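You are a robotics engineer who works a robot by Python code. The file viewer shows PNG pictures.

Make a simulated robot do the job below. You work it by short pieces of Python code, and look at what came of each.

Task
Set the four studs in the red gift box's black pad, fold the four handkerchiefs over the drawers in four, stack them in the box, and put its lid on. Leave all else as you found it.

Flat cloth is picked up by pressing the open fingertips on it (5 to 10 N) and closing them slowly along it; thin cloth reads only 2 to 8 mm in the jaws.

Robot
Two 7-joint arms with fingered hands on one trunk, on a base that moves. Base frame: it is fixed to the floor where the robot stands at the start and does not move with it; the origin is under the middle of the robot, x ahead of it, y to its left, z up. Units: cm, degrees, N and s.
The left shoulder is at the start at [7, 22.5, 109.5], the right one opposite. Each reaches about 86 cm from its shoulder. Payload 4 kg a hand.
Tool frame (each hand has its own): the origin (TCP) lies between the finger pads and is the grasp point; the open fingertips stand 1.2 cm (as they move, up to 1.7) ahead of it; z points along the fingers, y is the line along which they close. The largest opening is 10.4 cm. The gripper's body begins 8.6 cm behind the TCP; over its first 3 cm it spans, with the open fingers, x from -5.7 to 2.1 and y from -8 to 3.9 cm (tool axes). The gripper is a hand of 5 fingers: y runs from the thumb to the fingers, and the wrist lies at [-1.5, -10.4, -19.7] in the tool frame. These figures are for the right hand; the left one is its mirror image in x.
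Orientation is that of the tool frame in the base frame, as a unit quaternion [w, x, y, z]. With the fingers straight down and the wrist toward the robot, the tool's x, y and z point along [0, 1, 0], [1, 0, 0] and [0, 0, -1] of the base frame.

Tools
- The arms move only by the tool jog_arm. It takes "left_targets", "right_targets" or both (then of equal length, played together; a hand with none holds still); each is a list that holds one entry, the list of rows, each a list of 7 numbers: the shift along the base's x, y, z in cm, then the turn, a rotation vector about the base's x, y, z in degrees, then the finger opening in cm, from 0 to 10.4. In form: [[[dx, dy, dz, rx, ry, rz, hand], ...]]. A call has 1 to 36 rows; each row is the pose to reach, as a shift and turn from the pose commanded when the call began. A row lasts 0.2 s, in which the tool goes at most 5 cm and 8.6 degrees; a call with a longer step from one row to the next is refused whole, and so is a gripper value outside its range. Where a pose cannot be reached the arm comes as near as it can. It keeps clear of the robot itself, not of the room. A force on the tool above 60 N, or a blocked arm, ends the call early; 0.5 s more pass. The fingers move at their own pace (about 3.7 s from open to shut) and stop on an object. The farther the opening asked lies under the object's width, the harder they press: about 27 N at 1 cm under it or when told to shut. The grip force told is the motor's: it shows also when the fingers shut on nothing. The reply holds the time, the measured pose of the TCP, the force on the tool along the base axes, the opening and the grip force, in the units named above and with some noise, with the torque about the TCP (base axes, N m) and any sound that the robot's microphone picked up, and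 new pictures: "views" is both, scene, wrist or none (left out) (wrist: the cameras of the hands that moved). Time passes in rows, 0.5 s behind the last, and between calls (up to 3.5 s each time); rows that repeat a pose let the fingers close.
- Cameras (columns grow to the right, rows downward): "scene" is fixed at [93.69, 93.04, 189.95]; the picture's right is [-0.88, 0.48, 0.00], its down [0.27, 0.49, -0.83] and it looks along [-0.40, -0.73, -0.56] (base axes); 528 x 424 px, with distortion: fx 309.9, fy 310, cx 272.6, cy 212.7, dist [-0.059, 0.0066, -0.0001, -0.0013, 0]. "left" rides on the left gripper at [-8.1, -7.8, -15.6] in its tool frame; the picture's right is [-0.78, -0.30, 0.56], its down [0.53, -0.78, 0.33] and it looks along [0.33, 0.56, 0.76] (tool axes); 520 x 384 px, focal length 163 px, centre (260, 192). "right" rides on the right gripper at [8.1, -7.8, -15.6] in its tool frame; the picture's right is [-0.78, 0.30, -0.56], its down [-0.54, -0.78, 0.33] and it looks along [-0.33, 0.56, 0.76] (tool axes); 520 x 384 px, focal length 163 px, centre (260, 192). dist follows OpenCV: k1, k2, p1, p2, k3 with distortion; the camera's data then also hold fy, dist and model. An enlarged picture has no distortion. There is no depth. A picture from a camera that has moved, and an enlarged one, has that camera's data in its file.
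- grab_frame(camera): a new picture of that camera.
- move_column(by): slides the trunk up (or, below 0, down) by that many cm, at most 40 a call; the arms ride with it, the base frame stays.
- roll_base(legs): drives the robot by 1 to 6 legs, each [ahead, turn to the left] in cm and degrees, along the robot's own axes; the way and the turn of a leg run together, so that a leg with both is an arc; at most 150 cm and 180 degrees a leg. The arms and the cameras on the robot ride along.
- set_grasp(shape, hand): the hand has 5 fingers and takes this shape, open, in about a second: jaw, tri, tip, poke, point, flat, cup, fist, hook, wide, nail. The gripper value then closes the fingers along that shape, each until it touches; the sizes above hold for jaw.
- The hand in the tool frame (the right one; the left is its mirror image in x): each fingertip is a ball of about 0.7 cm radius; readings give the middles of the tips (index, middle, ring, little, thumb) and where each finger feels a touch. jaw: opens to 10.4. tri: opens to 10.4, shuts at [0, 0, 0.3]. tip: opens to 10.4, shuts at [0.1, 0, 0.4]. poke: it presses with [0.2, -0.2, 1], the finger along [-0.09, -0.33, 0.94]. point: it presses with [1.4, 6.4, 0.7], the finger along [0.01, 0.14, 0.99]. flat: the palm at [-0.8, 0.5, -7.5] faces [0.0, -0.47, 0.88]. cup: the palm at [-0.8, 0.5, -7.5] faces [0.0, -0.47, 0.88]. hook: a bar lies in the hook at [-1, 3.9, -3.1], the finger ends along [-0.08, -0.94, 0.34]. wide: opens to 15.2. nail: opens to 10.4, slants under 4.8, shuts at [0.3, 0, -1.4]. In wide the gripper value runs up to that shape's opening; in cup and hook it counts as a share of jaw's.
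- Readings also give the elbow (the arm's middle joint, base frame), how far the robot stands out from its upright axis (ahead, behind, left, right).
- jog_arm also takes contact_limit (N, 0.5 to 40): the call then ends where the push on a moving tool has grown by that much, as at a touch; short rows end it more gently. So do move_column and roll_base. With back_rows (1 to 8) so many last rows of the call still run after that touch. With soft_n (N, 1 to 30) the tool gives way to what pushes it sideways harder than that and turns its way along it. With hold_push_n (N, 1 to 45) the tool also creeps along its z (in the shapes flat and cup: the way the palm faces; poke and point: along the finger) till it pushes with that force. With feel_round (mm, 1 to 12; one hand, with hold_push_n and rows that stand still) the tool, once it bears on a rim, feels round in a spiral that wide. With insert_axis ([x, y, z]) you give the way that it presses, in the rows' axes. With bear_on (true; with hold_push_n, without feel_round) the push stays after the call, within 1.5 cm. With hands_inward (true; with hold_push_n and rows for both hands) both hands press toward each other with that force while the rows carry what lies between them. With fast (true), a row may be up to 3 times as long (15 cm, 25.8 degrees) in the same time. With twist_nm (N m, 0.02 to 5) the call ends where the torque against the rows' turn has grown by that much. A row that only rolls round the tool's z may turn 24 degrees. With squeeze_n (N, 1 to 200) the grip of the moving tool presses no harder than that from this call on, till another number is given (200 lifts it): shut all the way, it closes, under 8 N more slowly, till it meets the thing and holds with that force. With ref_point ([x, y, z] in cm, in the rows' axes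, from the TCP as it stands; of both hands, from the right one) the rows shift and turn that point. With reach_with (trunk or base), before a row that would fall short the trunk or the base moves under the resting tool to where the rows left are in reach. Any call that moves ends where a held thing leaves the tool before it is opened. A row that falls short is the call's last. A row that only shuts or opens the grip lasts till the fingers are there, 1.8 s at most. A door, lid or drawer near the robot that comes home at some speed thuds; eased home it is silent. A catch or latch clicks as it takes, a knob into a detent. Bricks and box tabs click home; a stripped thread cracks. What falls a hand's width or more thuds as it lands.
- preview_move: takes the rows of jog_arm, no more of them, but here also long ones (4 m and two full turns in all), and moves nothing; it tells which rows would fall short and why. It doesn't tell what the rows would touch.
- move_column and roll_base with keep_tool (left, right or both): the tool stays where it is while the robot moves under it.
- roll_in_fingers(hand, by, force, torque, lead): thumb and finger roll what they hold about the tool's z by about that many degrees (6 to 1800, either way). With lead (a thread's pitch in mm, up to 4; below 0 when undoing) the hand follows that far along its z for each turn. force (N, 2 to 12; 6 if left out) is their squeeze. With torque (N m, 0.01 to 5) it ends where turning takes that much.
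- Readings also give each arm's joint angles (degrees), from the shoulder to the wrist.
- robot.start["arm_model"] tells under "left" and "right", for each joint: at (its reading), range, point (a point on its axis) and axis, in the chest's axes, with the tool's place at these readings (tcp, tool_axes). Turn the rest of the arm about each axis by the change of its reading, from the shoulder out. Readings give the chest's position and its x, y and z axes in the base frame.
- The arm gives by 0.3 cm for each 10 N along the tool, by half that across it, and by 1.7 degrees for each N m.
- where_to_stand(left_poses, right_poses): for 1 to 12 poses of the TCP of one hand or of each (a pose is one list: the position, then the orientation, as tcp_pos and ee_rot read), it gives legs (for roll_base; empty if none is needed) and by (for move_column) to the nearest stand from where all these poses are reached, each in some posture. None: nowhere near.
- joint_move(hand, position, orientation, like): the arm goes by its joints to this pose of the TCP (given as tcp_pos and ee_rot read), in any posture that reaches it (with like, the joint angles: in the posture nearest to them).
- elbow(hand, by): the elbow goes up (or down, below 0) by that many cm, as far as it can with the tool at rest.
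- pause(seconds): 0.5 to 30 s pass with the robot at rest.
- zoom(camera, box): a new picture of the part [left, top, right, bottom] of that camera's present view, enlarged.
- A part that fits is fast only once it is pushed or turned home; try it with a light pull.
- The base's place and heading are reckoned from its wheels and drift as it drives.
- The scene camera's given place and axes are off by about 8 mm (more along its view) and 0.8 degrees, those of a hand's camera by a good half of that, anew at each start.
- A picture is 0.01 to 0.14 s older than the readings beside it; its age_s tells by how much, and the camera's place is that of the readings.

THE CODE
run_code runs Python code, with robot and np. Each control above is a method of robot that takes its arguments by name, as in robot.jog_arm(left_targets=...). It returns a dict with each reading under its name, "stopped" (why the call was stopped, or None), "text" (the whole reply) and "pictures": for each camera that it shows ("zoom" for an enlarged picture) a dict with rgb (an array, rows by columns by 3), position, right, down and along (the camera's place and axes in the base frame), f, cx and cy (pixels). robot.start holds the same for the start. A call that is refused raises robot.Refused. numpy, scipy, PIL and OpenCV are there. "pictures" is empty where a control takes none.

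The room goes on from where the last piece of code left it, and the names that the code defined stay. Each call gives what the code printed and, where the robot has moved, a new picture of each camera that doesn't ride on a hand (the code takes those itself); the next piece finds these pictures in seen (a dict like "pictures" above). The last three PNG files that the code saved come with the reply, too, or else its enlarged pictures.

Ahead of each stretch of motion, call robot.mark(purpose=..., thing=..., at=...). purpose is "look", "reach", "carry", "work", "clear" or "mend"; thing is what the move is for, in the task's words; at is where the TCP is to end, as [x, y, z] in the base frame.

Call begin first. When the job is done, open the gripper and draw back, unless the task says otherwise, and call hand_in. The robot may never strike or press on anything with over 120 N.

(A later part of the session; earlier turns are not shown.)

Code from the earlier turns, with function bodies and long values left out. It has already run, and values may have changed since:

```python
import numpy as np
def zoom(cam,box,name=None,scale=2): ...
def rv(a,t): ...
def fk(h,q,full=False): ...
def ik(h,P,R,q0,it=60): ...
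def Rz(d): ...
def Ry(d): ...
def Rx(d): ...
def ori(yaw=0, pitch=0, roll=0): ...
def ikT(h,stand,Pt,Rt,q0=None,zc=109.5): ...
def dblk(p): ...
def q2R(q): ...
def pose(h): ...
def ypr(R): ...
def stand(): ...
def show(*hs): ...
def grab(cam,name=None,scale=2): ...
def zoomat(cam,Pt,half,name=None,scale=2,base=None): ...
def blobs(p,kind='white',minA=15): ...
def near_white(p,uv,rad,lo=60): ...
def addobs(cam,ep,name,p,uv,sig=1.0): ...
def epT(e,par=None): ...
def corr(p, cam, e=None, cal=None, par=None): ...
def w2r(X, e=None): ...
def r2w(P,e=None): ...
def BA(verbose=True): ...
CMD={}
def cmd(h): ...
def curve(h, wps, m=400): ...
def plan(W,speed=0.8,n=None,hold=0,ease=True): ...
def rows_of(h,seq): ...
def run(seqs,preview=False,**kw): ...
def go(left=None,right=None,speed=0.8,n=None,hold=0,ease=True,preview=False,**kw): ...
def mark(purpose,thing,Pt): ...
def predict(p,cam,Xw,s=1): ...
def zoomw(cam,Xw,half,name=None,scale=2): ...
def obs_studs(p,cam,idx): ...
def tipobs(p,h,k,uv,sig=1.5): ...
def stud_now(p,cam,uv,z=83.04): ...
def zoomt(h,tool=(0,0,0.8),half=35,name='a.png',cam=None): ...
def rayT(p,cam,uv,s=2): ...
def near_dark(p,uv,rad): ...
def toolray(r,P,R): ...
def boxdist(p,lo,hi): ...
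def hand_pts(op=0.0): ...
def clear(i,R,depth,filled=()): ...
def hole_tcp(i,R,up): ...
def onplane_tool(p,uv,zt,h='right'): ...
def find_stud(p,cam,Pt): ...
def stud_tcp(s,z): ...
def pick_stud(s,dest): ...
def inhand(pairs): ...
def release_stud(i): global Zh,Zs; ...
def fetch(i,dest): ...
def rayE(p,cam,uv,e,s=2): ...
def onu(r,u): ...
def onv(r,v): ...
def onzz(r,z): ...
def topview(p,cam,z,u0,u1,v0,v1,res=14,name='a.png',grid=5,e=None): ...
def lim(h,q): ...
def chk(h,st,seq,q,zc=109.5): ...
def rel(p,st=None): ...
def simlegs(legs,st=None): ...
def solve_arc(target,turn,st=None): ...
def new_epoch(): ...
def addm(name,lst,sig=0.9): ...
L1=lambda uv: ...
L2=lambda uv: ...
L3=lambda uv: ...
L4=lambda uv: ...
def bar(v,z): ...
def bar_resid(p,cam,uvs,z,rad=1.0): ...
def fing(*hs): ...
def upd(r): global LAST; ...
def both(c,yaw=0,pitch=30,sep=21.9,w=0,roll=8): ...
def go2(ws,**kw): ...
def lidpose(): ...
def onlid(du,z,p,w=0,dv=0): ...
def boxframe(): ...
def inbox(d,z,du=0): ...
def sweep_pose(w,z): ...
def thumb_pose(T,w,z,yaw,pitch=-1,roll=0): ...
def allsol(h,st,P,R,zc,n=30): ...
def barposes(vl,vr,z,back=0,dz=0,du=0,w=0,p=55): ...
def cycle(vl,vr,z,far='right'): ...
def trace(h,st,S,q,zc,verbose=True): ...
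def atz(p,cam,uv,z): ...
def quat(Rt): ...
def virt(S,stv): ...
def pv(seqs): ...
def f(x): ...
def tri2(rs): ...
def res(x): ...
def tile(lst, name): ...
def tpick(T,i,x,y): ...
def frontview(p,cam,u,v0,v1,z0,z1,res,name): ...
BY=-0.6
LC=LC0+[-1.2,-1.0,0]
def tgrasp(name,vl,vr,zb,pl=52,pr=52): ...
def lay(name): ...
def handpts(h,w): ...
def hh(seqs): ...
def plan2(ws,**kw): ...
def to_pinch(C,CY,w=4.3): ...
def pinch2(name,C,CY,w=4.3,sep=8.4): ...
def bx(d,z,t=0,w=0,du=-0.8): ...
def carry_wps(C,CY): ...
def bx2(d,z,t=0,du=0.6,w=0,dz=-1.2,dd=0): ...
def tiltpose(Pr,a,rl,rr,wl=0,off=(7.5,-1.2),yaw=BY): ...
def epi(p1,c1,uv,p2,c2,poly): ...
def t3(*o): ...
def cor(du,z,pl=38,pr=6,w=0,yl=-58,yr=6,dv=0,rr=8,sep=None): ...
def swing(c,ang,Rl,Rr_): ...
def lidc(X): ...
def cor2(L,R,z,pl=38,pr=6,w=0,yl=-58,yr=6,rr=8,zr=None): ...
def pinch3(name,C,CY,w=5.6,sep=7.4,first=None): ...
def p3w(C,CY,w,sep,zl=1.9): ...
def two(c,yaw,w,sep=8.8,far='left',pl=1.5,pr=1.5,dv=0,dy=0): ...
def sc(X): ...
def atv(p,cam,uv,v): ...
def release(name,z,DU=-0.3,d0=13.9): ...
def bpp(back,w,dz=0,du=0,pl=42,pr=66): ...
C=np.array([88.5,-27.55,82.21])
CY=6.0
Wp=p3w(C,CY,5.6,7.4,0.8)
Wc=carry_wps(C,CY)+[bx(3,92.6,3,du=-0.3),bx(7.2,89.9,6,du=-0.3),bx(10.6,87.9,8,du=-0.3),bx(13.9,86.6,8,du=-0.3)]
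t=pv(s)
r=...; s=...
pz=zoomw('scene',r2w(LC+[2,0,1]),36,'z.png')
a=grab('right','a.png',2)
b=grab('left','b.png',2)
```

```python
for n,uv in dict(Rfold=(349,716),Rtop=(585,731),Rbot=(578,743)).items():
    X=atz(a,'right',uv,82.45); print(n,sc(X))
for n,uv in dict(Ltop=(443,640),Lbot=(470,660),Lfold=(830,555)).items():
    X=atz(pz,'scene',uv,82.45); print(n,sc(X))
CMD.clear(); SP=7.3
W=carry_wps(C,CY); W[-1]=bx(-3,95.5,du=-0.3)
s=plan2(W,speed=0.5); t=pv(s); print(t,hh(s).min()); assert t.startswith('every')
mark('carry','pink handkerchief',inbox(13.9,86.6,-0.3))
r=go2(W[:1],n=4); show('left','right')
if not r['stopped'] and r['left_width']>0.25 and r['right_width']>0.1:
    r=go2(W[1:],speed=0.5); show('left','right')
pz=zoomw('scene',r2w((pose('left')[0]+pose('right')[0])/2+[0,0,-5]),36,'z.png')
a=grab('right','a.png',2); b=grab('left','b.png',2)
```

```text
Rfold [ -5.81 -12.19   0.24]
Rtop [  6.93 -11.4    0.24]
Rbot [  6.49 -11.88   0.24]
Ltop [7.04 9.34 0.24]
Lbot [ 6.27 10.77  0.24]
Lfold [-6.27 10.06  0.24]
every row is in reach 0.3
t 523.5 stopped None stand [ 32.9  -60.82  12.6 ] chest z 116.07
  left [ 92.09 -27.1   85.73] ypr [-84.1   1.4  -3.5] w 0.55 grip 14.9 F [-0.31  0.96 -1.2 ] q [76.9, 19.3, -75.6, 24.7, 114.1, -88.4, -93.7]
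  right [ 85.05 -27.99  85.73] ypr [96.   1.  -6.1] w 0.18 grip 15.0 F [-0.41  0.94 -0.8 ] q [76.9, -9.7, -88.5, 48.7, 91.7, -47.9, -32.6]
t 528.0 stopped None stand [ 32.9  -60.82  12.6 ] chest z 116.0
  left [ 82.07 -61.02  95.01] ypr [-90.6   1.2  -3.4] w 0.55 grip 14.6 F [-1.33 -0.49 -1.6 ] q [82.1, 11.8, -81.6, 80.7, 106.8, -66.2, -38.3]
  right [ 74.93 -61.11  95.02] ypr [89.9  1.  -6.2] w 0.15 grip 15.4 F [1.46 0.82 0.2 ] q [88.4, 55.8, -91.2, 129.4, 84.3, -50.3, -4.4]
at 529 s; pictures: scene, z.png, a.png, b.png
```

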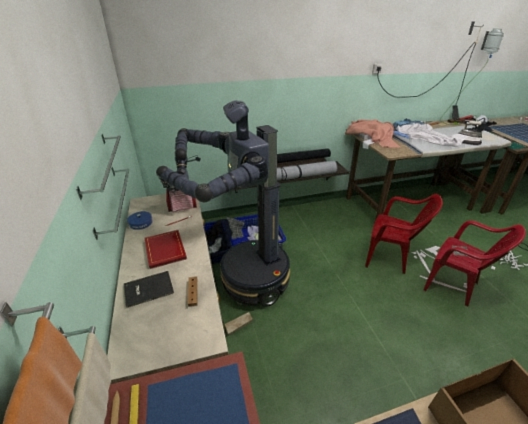

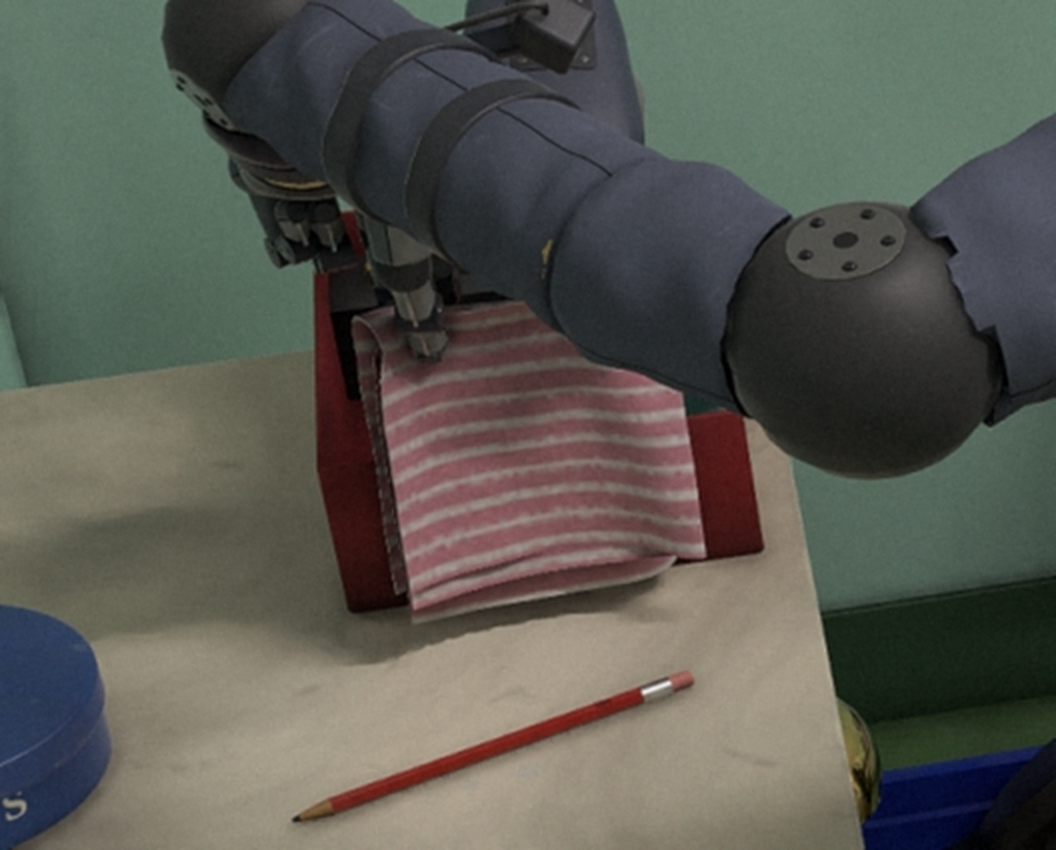

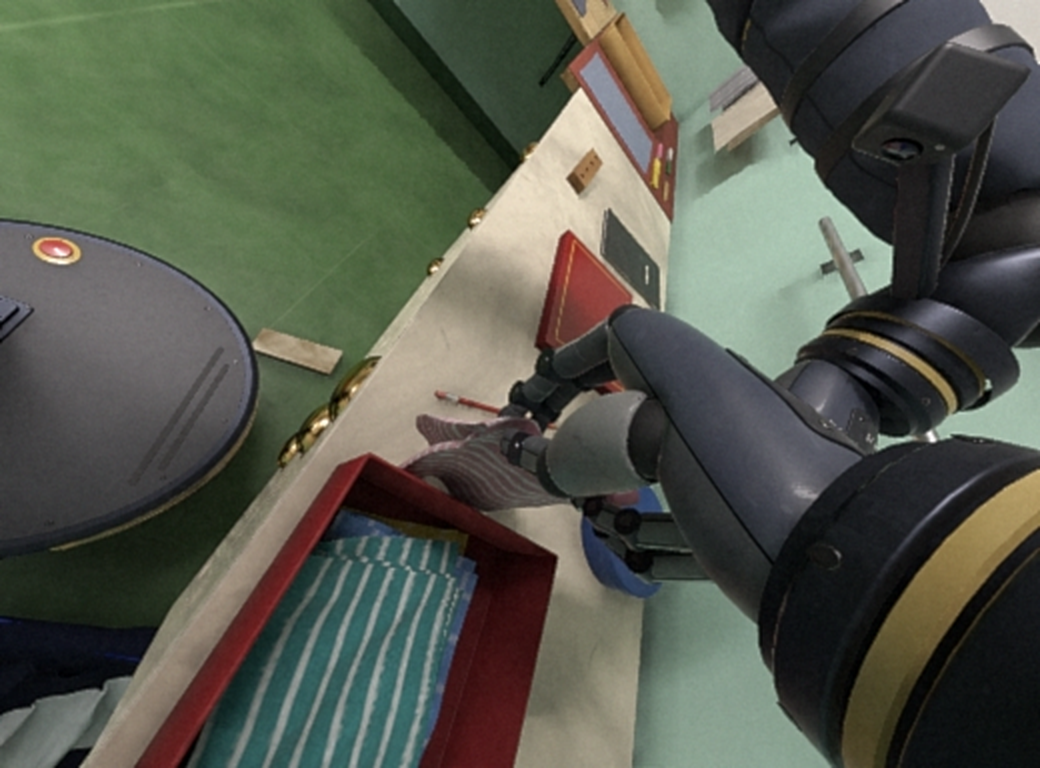

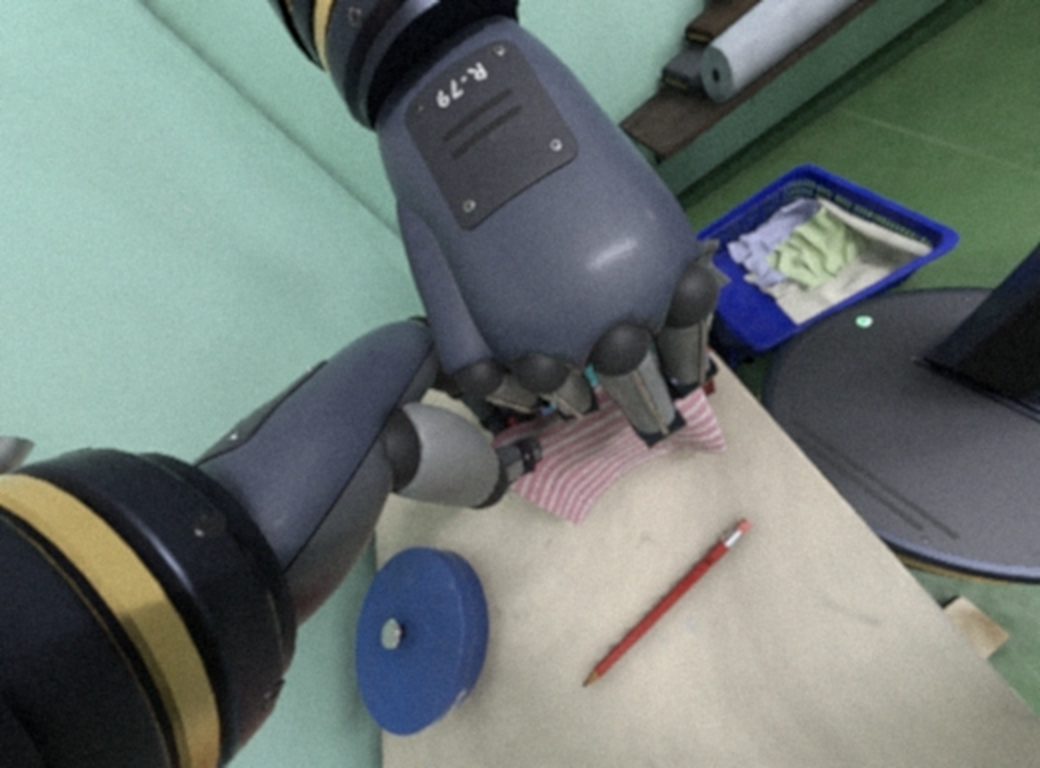

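```python
print(t3((pz,'scene',(705,557)),(b,'left',(725,448))),t3((pz,'scene',(412,612)),(b,'left',(578,521))))
CMD.clear()
DU=-0.4
W=[bx(3,92.6,3,du=DU),bx(7.2,89.9,6,du=DU),bx(10.6,87.9,8,du=DU),bx(13.9,86.5,8,du=DU)]
s=plan2(W,n=18); t=pv(s); print(t,hh(s).min()); assert t.startswith('every')
mark('carry','pink handkerchief',inbox(13.9,86.5,DU))
r=run(s); show('left','right')
pz=zoomw('scene',r2w(inbox(8,85,0)),30,'z.png')
a=grab('right','a.png',2); b=grab('left','b.png',2)
```

```text
(array([ 72.34, -58.62,  83.56]), [0.01, 0.01]) (array([ 84.72, -58.43,  83.24]), [0.09, 0.09])
every row is in reach 0.2
t 532.8 stopped None stand [ 32.9  -60.82  12.6 ] chest z 116.03
  left [ 81.83 -78.09  86.49] ypr [-90.6  -6.3  -2.9] w 0.26 grip 14.8 F [-0.64 -0.34 -0.3 ] q [77.5, -20.7, -89.4, 50.3, 97.8, -62.2, -36.2]
  right [ 74.47 -77.98  86.49] ypr [88.9  9.7 -5.5] w 0.11 grip 14.4 F [-1.49  1.22  0.5 ] q [70.1, 88.9, -94.3, 125.6, 115.6, -35.4, -64.9]
at 533 s; pictures: scene, z.png, a.png, b.png
```

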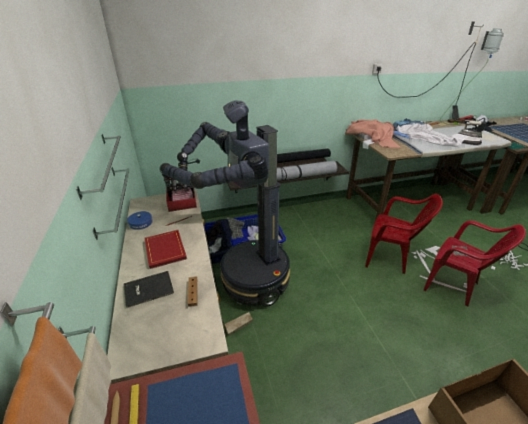

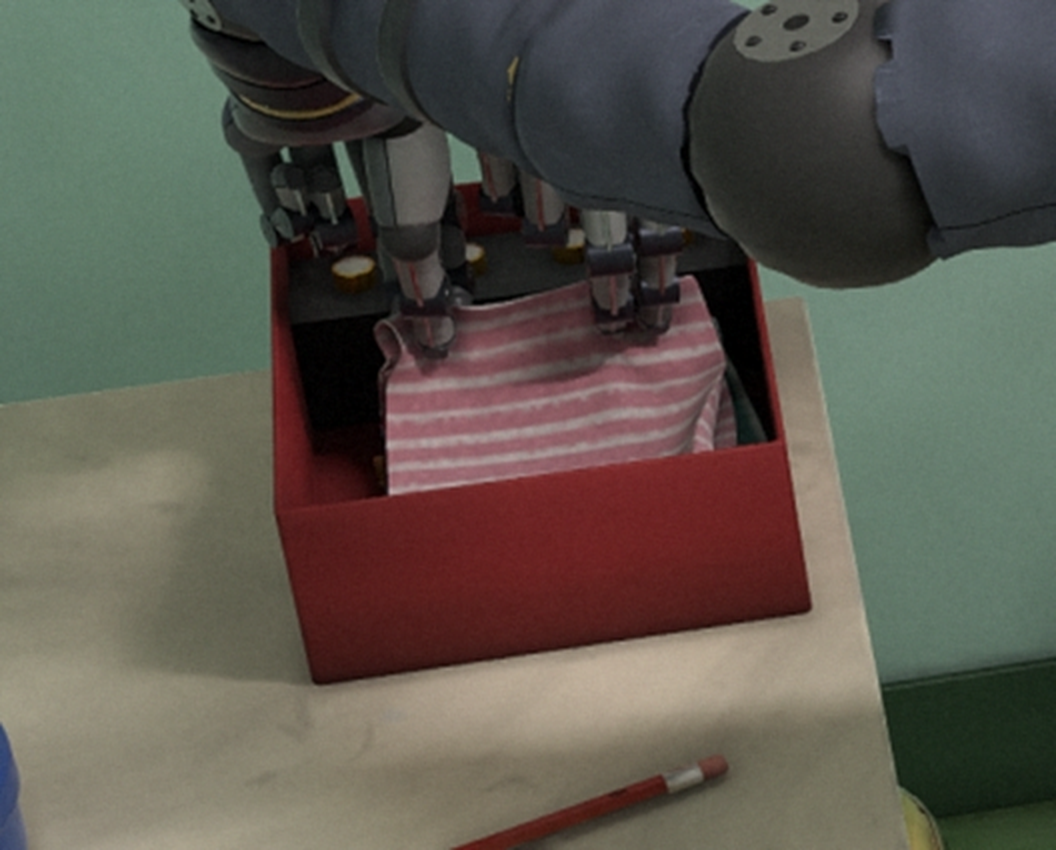

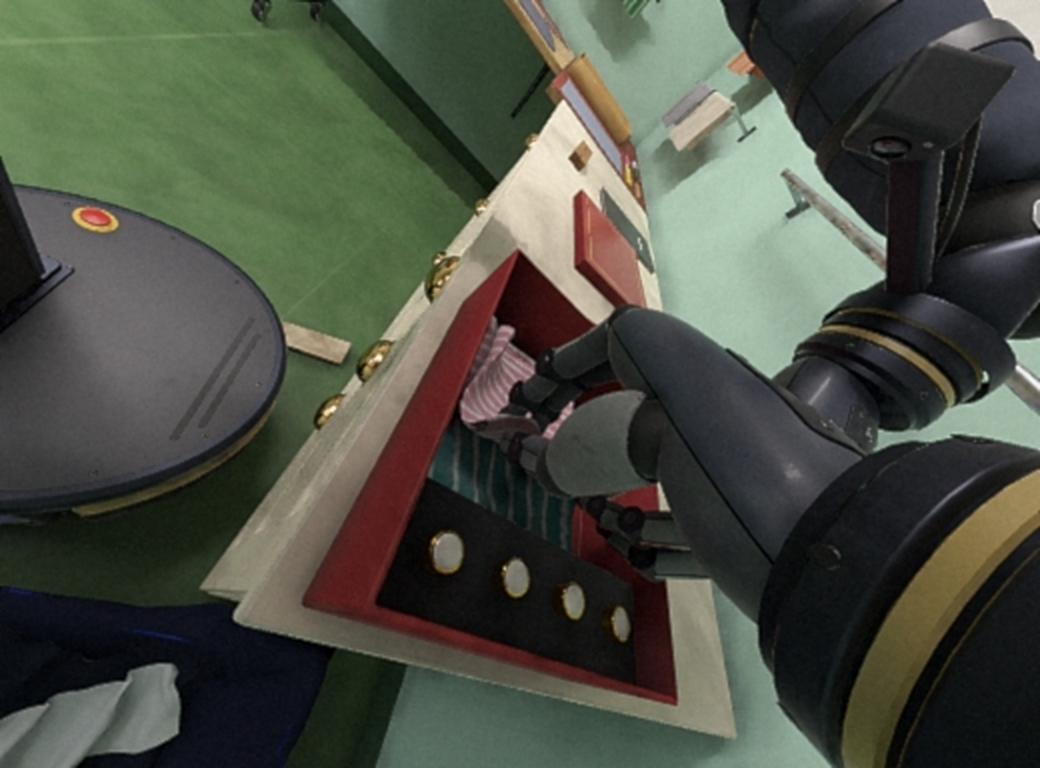

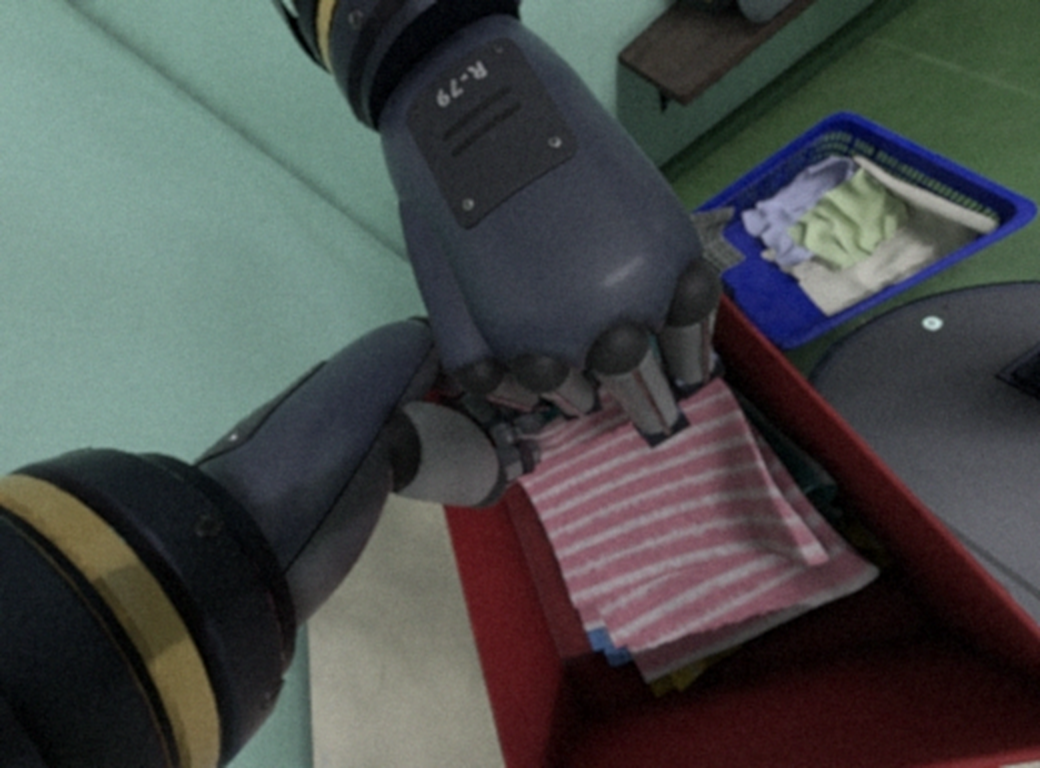

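```python
zb=zoom('left',[240,170,460,360],'zb.png',2)
za=zoom('right',[200,130,330,240],'za.png',2)
topview(b,'left',83.4,68,90,-84,-62,30,'tb.png',2)
```

```text
at 533 s; pictures: zb.png, za.png, tb.png
```

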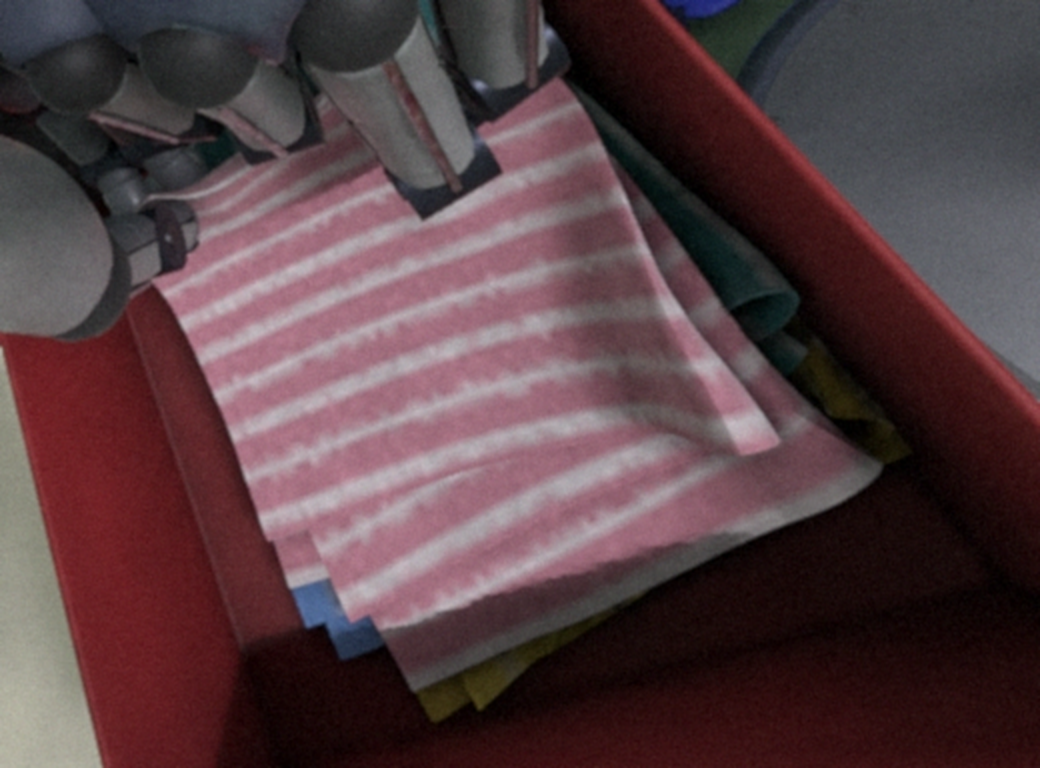

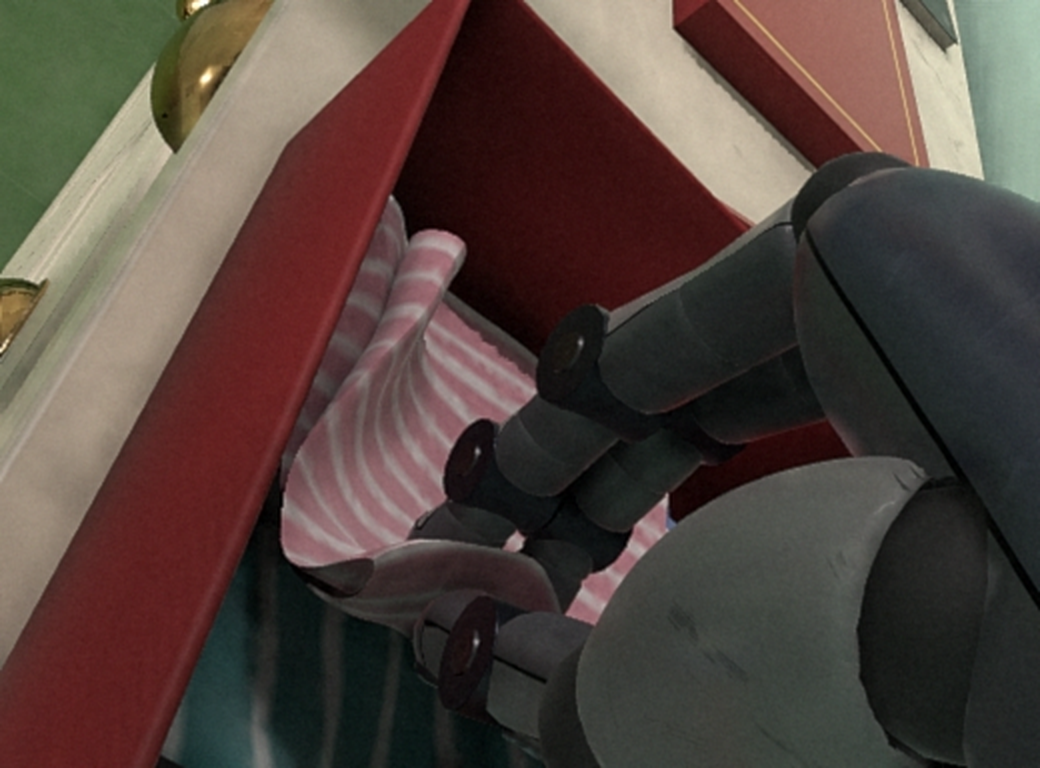

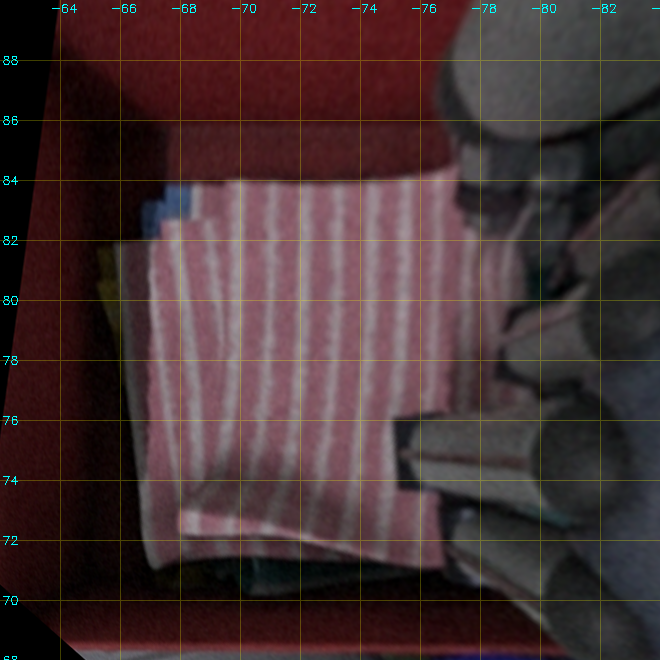

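```python
def up(d,zz,du,sep,dv,dy,w,p=5): return two(inbox(d,zz,du),BY,w,sep,dv=dv,dy=dy,pl=p,pr=p+2)
z0=86.5
W=[bx(14.1,z0+2.4,7,2.8,du=DU),bx(13.2,z0+5.5,4,3,du=DU),up(10,z0+9.5,1,9.6,3.5,12,3.4)]
s=plan2(W,speed=0.6); t=pv(s); print(hh(s).min(),t); assert t.startswith('every')
mark('clear','pink handkerchief',inbox(10,z0+9.5,1))
r=go2([((None,None,2.4),(None,None,2.4))],n=1)
r=go2(W,speed=0.6); show('left','right')
pz=zoomw('scene',r2w(inbox(8,85,0)),30,'z.png')
a=grab('right','a.png',2); b=grab('left','b.png',2)
```

```text
0.3 every row is in reach
t 536.1 stopped None stand [ 32.89 -60.83  12.6 ] chest z 115.98
  left [ 84.41 -70.68  96.01] ypr [-78.6   4.9  -3. ] w 3.22 grip 0.1 F [ 0.07 -2.23 -0.3 ] q [83.2, 0.1, -82.9, 73.9, 98.8, -56.0, -21.9]
  right [ 74.76 -77.54  95.99] ypr [77.2  7.1 -6. ] w 3.18 grip 0.0 F [-2.18  0.15 -1.4 ] q [79.1, 93.9, -83.2, 135.5, 103.9, -44.6, -31.9]
at 536 s; pictures: scene, z.png, a.png, b.png
```

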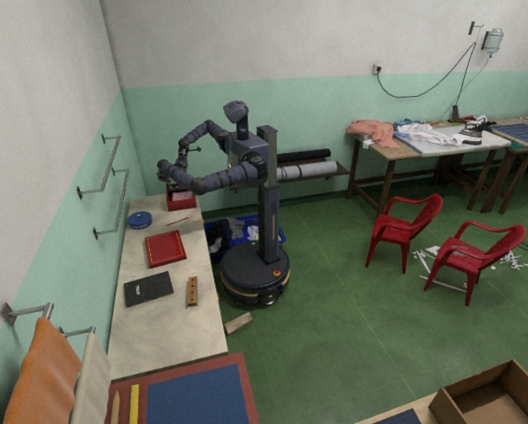

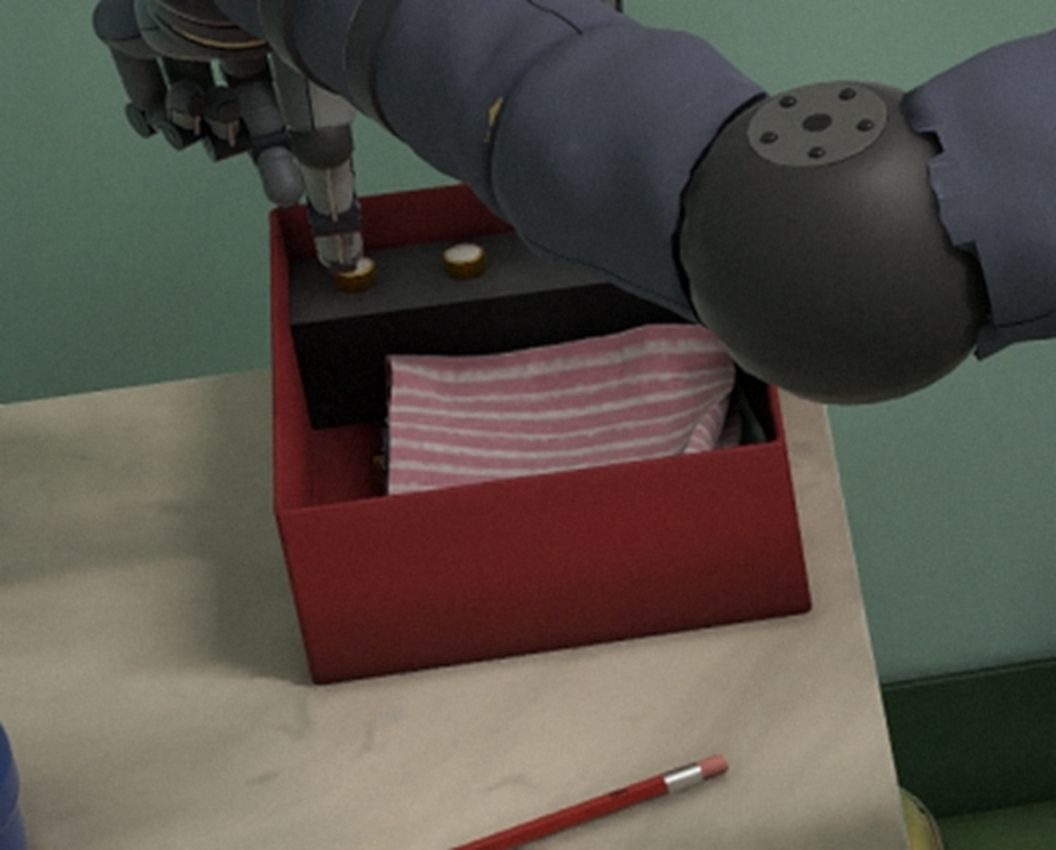

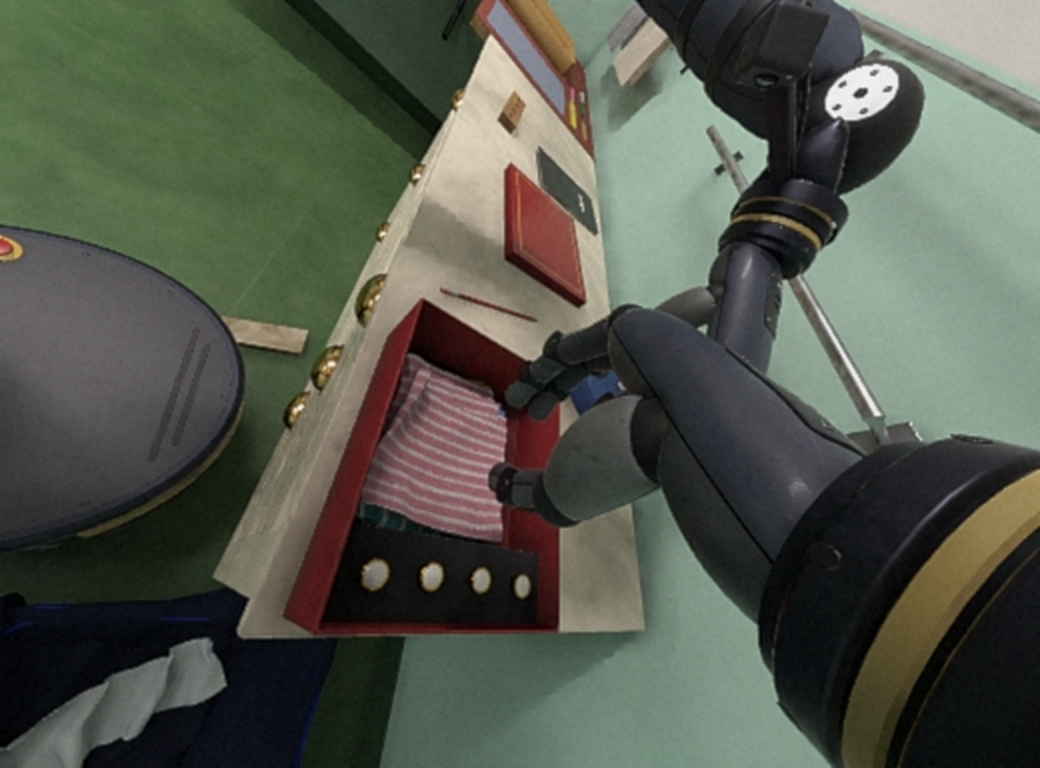

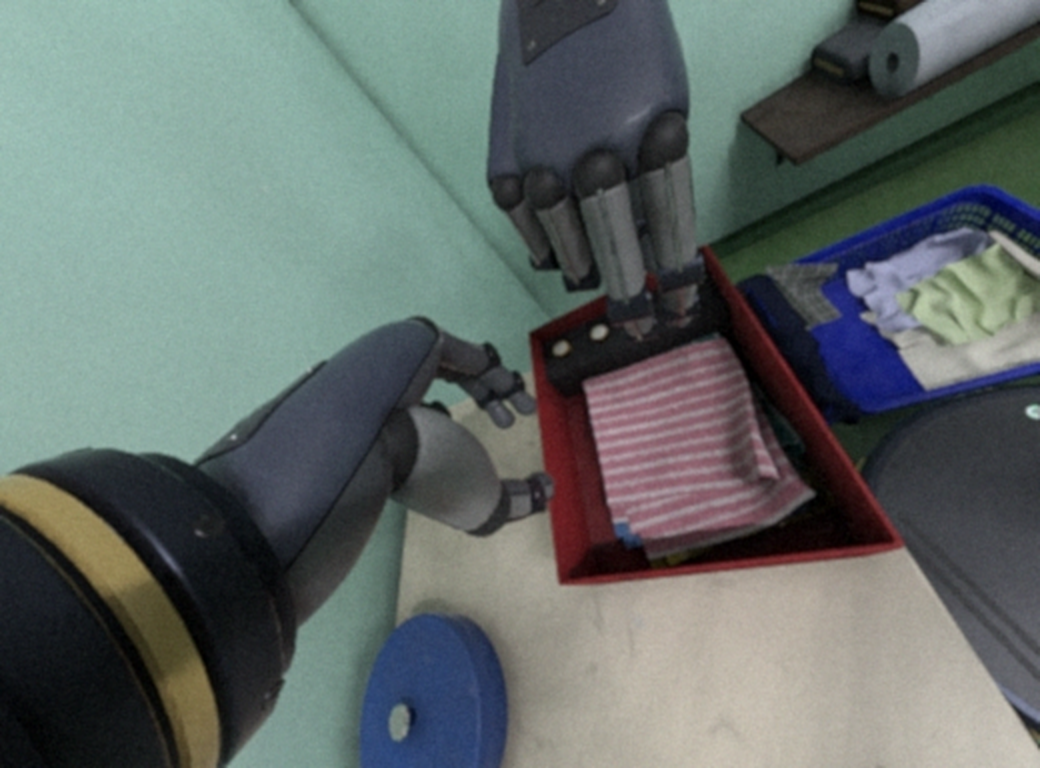

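```python
zb=zoom('left',[270,155,450,288],'zb.png',2)
za=zoom('right',[150,165,300,276],'za.png',2)
topview(b,'left',83.4,68,90,-84,-62,30,'tb.png',2)
```

```text
at 536 s; pictures: zb.png, za.png, tb.png
```

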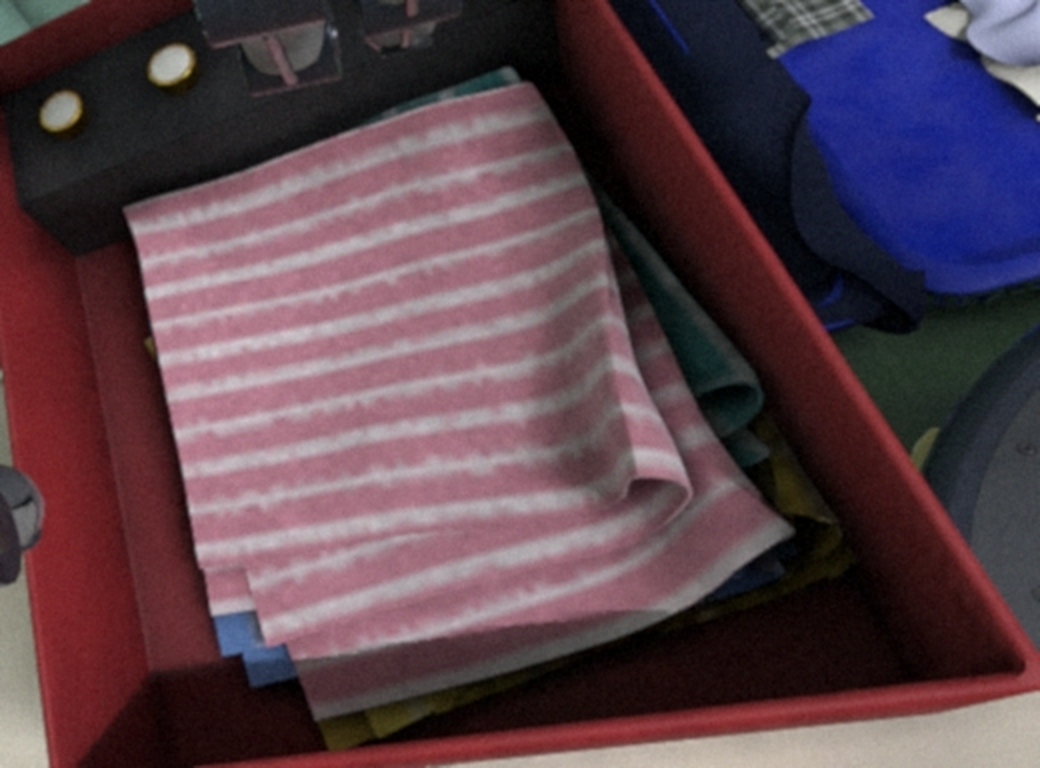

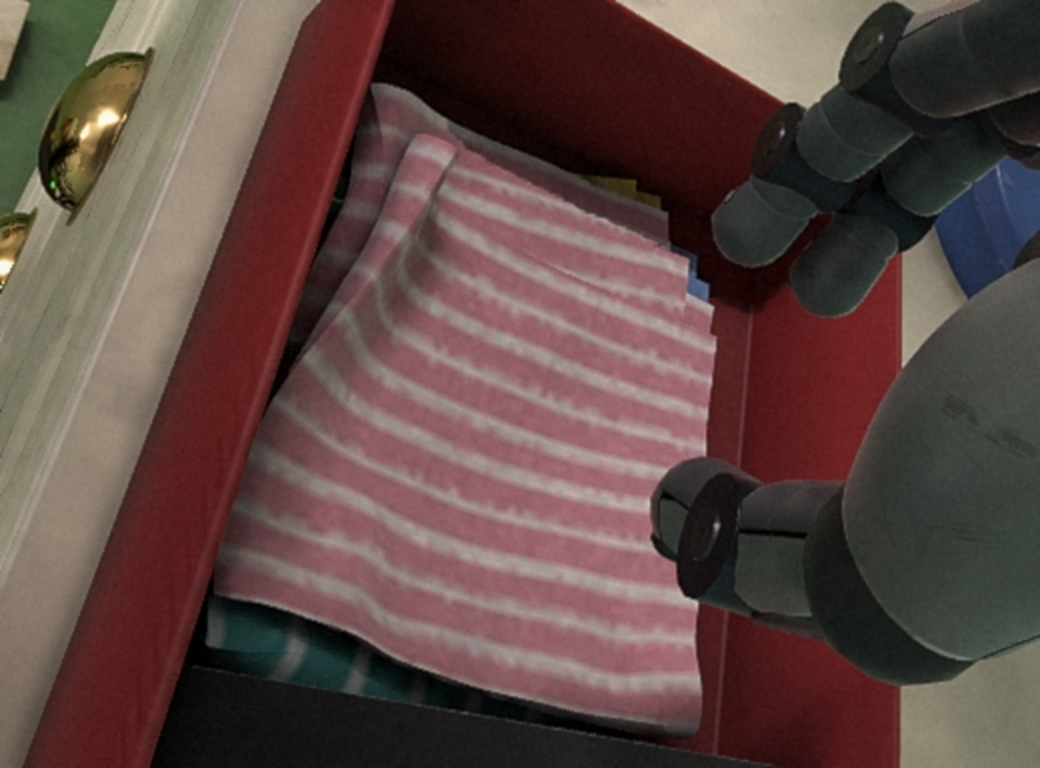

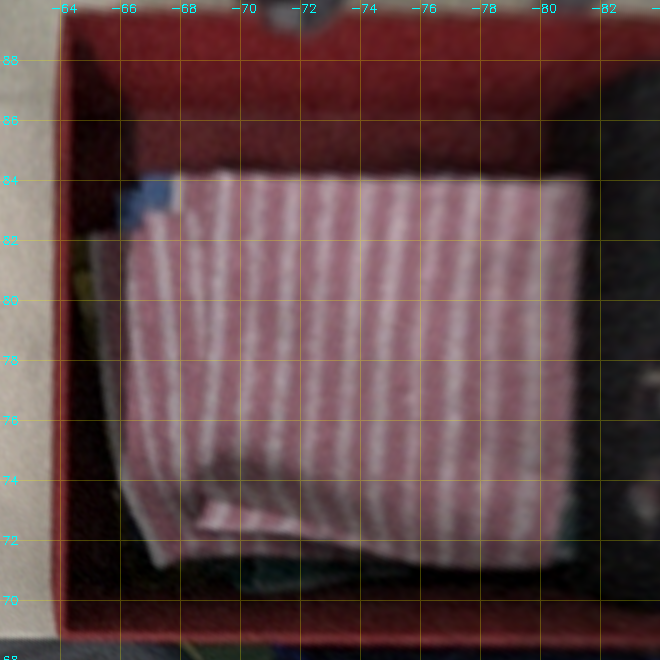

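```python
cs=dict(top=((716,339),(198,568)),second=((689,258),(266,646)),third=((669,213),(316,720)),bottom=((714,308),(212,615)),creaseLow=((372,85),(795,533)),creaseUp=((440,135),(672,485)),foldNear=((216,592),(531,84)),foldFar=((698,735),(125,208)))
PK={}
for n,(ua,ub) in cs.items():
    PK[n],e=t3((za,'right',ua),(zb,'left',ub)); print(n,PK[n],e)
```

```text
top [ 84.79 -69.46  81.75] [0.03, 0.03]
second [ 83.33 -67.05  81.78] [0.0, 0.0]
third [ 82.76 -65.19  81.01] [0.07, 0.07]
bottom [ 84.82 -68.19  81.4 ] [0.05, 0.05]
creaseLow [ 71.18 -67.26  83.34] [0.09, 0.09]
creaseUp [ 72.94 -68.5   84.4 ] [0.07, 0.07]
foldNear [ 71.24 -80.3   83.3 ] [0.05, 0.05]
foldFar [ 84.03 -81.44  83.46] [0.09, 0.09]
at 536 s; pictures: none, as the robot has not moved
```

```python
TP=np.array([1.4,6.4,0.7])
def pt(X,yaw=15,p=-18,r_=0): R=ori(yaw,p,r_); return (np.array(X,float)-R@TP,R,3.2)
Wr=[(np.array([77,-76,96.]),ori(45,-5,-3),3.2),pt([83.6,-70.8,88]),pt([84.3,-70.4,81.5]),pt([83.9,-67.8,81.5])]
print(pv(plan({'right':Wr},speed=0.8)))
m=robot.start['arm_model']['right']; print(m.keys() if isinstance(m,dict) else type(m))
print([j['range'] for j in m['joints']] if 'joints' in m else m)
```

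```text
every row is in reach
dict_keys(['at', 'range', 'point', 'axis', 'slides', 'tcp', 'tool_axes'])
{'at': [56.5, 57.67, -32.25, 124.55, -120.26, 99.68, -133.6], 'range': [[-66.0, 170.0], [-23.0, 147.0], [-147.0, 147.0], [2.0, 144.0], [-164.0, 164.0], [-115.0, 115.0], [-172.0, 172.0]], 'point': [[6.98, -15.49, 0.01], [6.98, -22.49, 0.01], [11.4, -30.86, -2.91], [23.38, -49.81, -8.81], [29.45, -43.79, -3.39], [38.75, -28.73, 8.06], [42.06, -28.73, 3.67]], 'axis': [[0.0, -1.0, 0.0001], [-0.5518, -0.0001, -0.834], [0.446, -0.845, -0.295], [-0.3016, -0.4522, 0.8394], [0.4411, 0.7143, 0.5433], [-0.5781, 0.6892, -0.4367], [0.6025, -0.0003, -0.7982]], 'slides': [False, False, False, False, False, False, False], 'tcp': [49.21, -27.24, -11.65], 'tool_axes': [[-0.0003, 1.0, -0.0006], [1.0, 0.0003, 0.0008], [0.0008, -0.0006, -1.0]]}
at 536 s; pictures: scene
```

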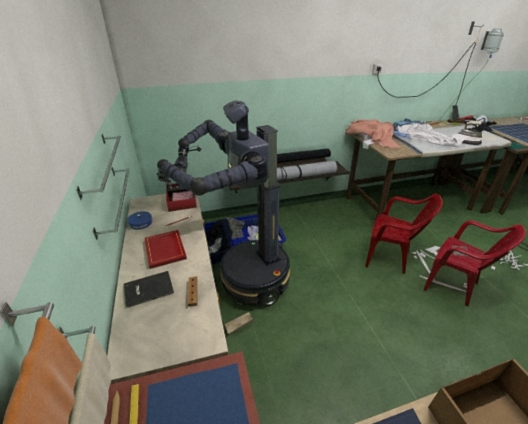

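```python
mark('mend','pink handkerchief',pt([84.3,-70.4,81.6])[0])
r=upd(robot.set_grasp(shape='point',hand='right')); show('right'); print(r['right_fingertips'],r['right_width'])
CMD.clear(); wp_=r['right_width']
def pt(X,yaw=15,p=-18,r_=0): R=ori(yaw,p,r_); return (np.array(X,float)-R@TP,R,wp_)
Wr=[(np.array([76.5,-77,96.]),ori(52,-2,-3),wp_),pt([82.6,-71.0,90],22,-15),pt([84.0,-70.5,84.0])]
Wl=[(np.array([85,-61,98.]),ori(-68,5,-3),4),(np.array([85,-55,99.]),ori(-62,5,-3),5),(np.array([85,-53,99.]),ori(-60,5,-3),6)]
s=plan({'left':Wl,'right':Wr},speed=0.7); t=pv(s); print(t,hh(s)); 
```

```text
t 537.7 stopped None stand [ 32.9  -60.82  12.6 ] chest z 115.98
  right [ 74.76 -77.54  95.97] ypr [77.3  7.  -5.9] w 0.0 grip 0.1 F [-2.06  0.07 -1.3 ] q [79.1, 93.9, -83.3, 135.5, 103.9, -44.6, -32.0]
[[1.37, 6.42, -0.11], [-0.81, -0.81, -5.2], [-2.5, -1.15, -5.7], [-3.73, -1.0, -6.3], [1.77, 3.34, -2.74]] 0.0
every row is in reach [ 3.3  4.   6.   7.9  9.2 10.3 10.4 10.5 10.5 10.4 10.6 10.8 11.5 11.7]
at 538 s; pictures: scene
```

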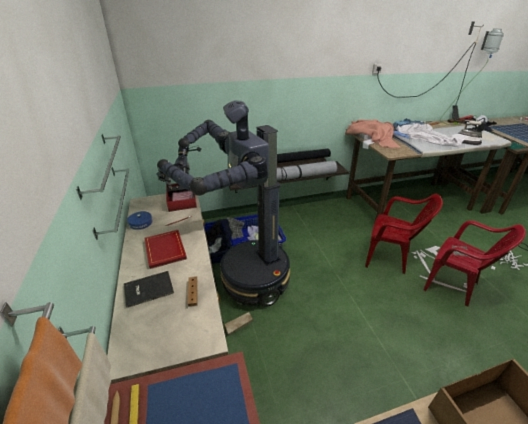

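```python
TP=np.array([1.37,6.42,-0.11])
def pt(X,yaw=15,p=-18,r_=0): R=ori(yaw,p,r_); return (np.array(X,float)+[0,0,0.75]-R@TP,R,wp_)
Wr=[(np.array([76.5,-77,96.]),ori(52,-2,-3),wp_),pt([82.8,-71.0,90],22,-15),pt([84.2,-70.4,83.2])]
s=plan({'left':Wl,'right':Wr},speed=0.65); t=pv(s); assert t.startswith('every')
r=run(s,contact_limit=None) if False else run(s); show('left','right')
za=zoom('right',[230,120,390,240],'za.png',2)
b=grab('left','b.png',2)
zb=zoomw('left',r2w(np.array([83,-70,83])),45,'zb.png')
```

```text
t 541.1 stopped None stand [ 32.9  -60.82  12.6 ] chest z 116.23
  left [ 85.05 -52.96  98.98] ypr [-59.7   5.5  -2.9] w 5.92 grip 0.0 F [-1.48  0.71  0.3 ] q [86.1, 28.6, -82.6, 95.3, 94.8, -53.9, -7.2]
  right [ 78.57 -73.31  85.83] ypr [ 14.9 -18.1   0.2] w 0.0 grip 0.0 F [-0.75 -2.21  0.2 ] q [75.5, 62.2, -90.8, 127.0, 59.1, -75.1, 66.6]
at 541 s; pictures: scene, za.png, b.png, zb.png
```

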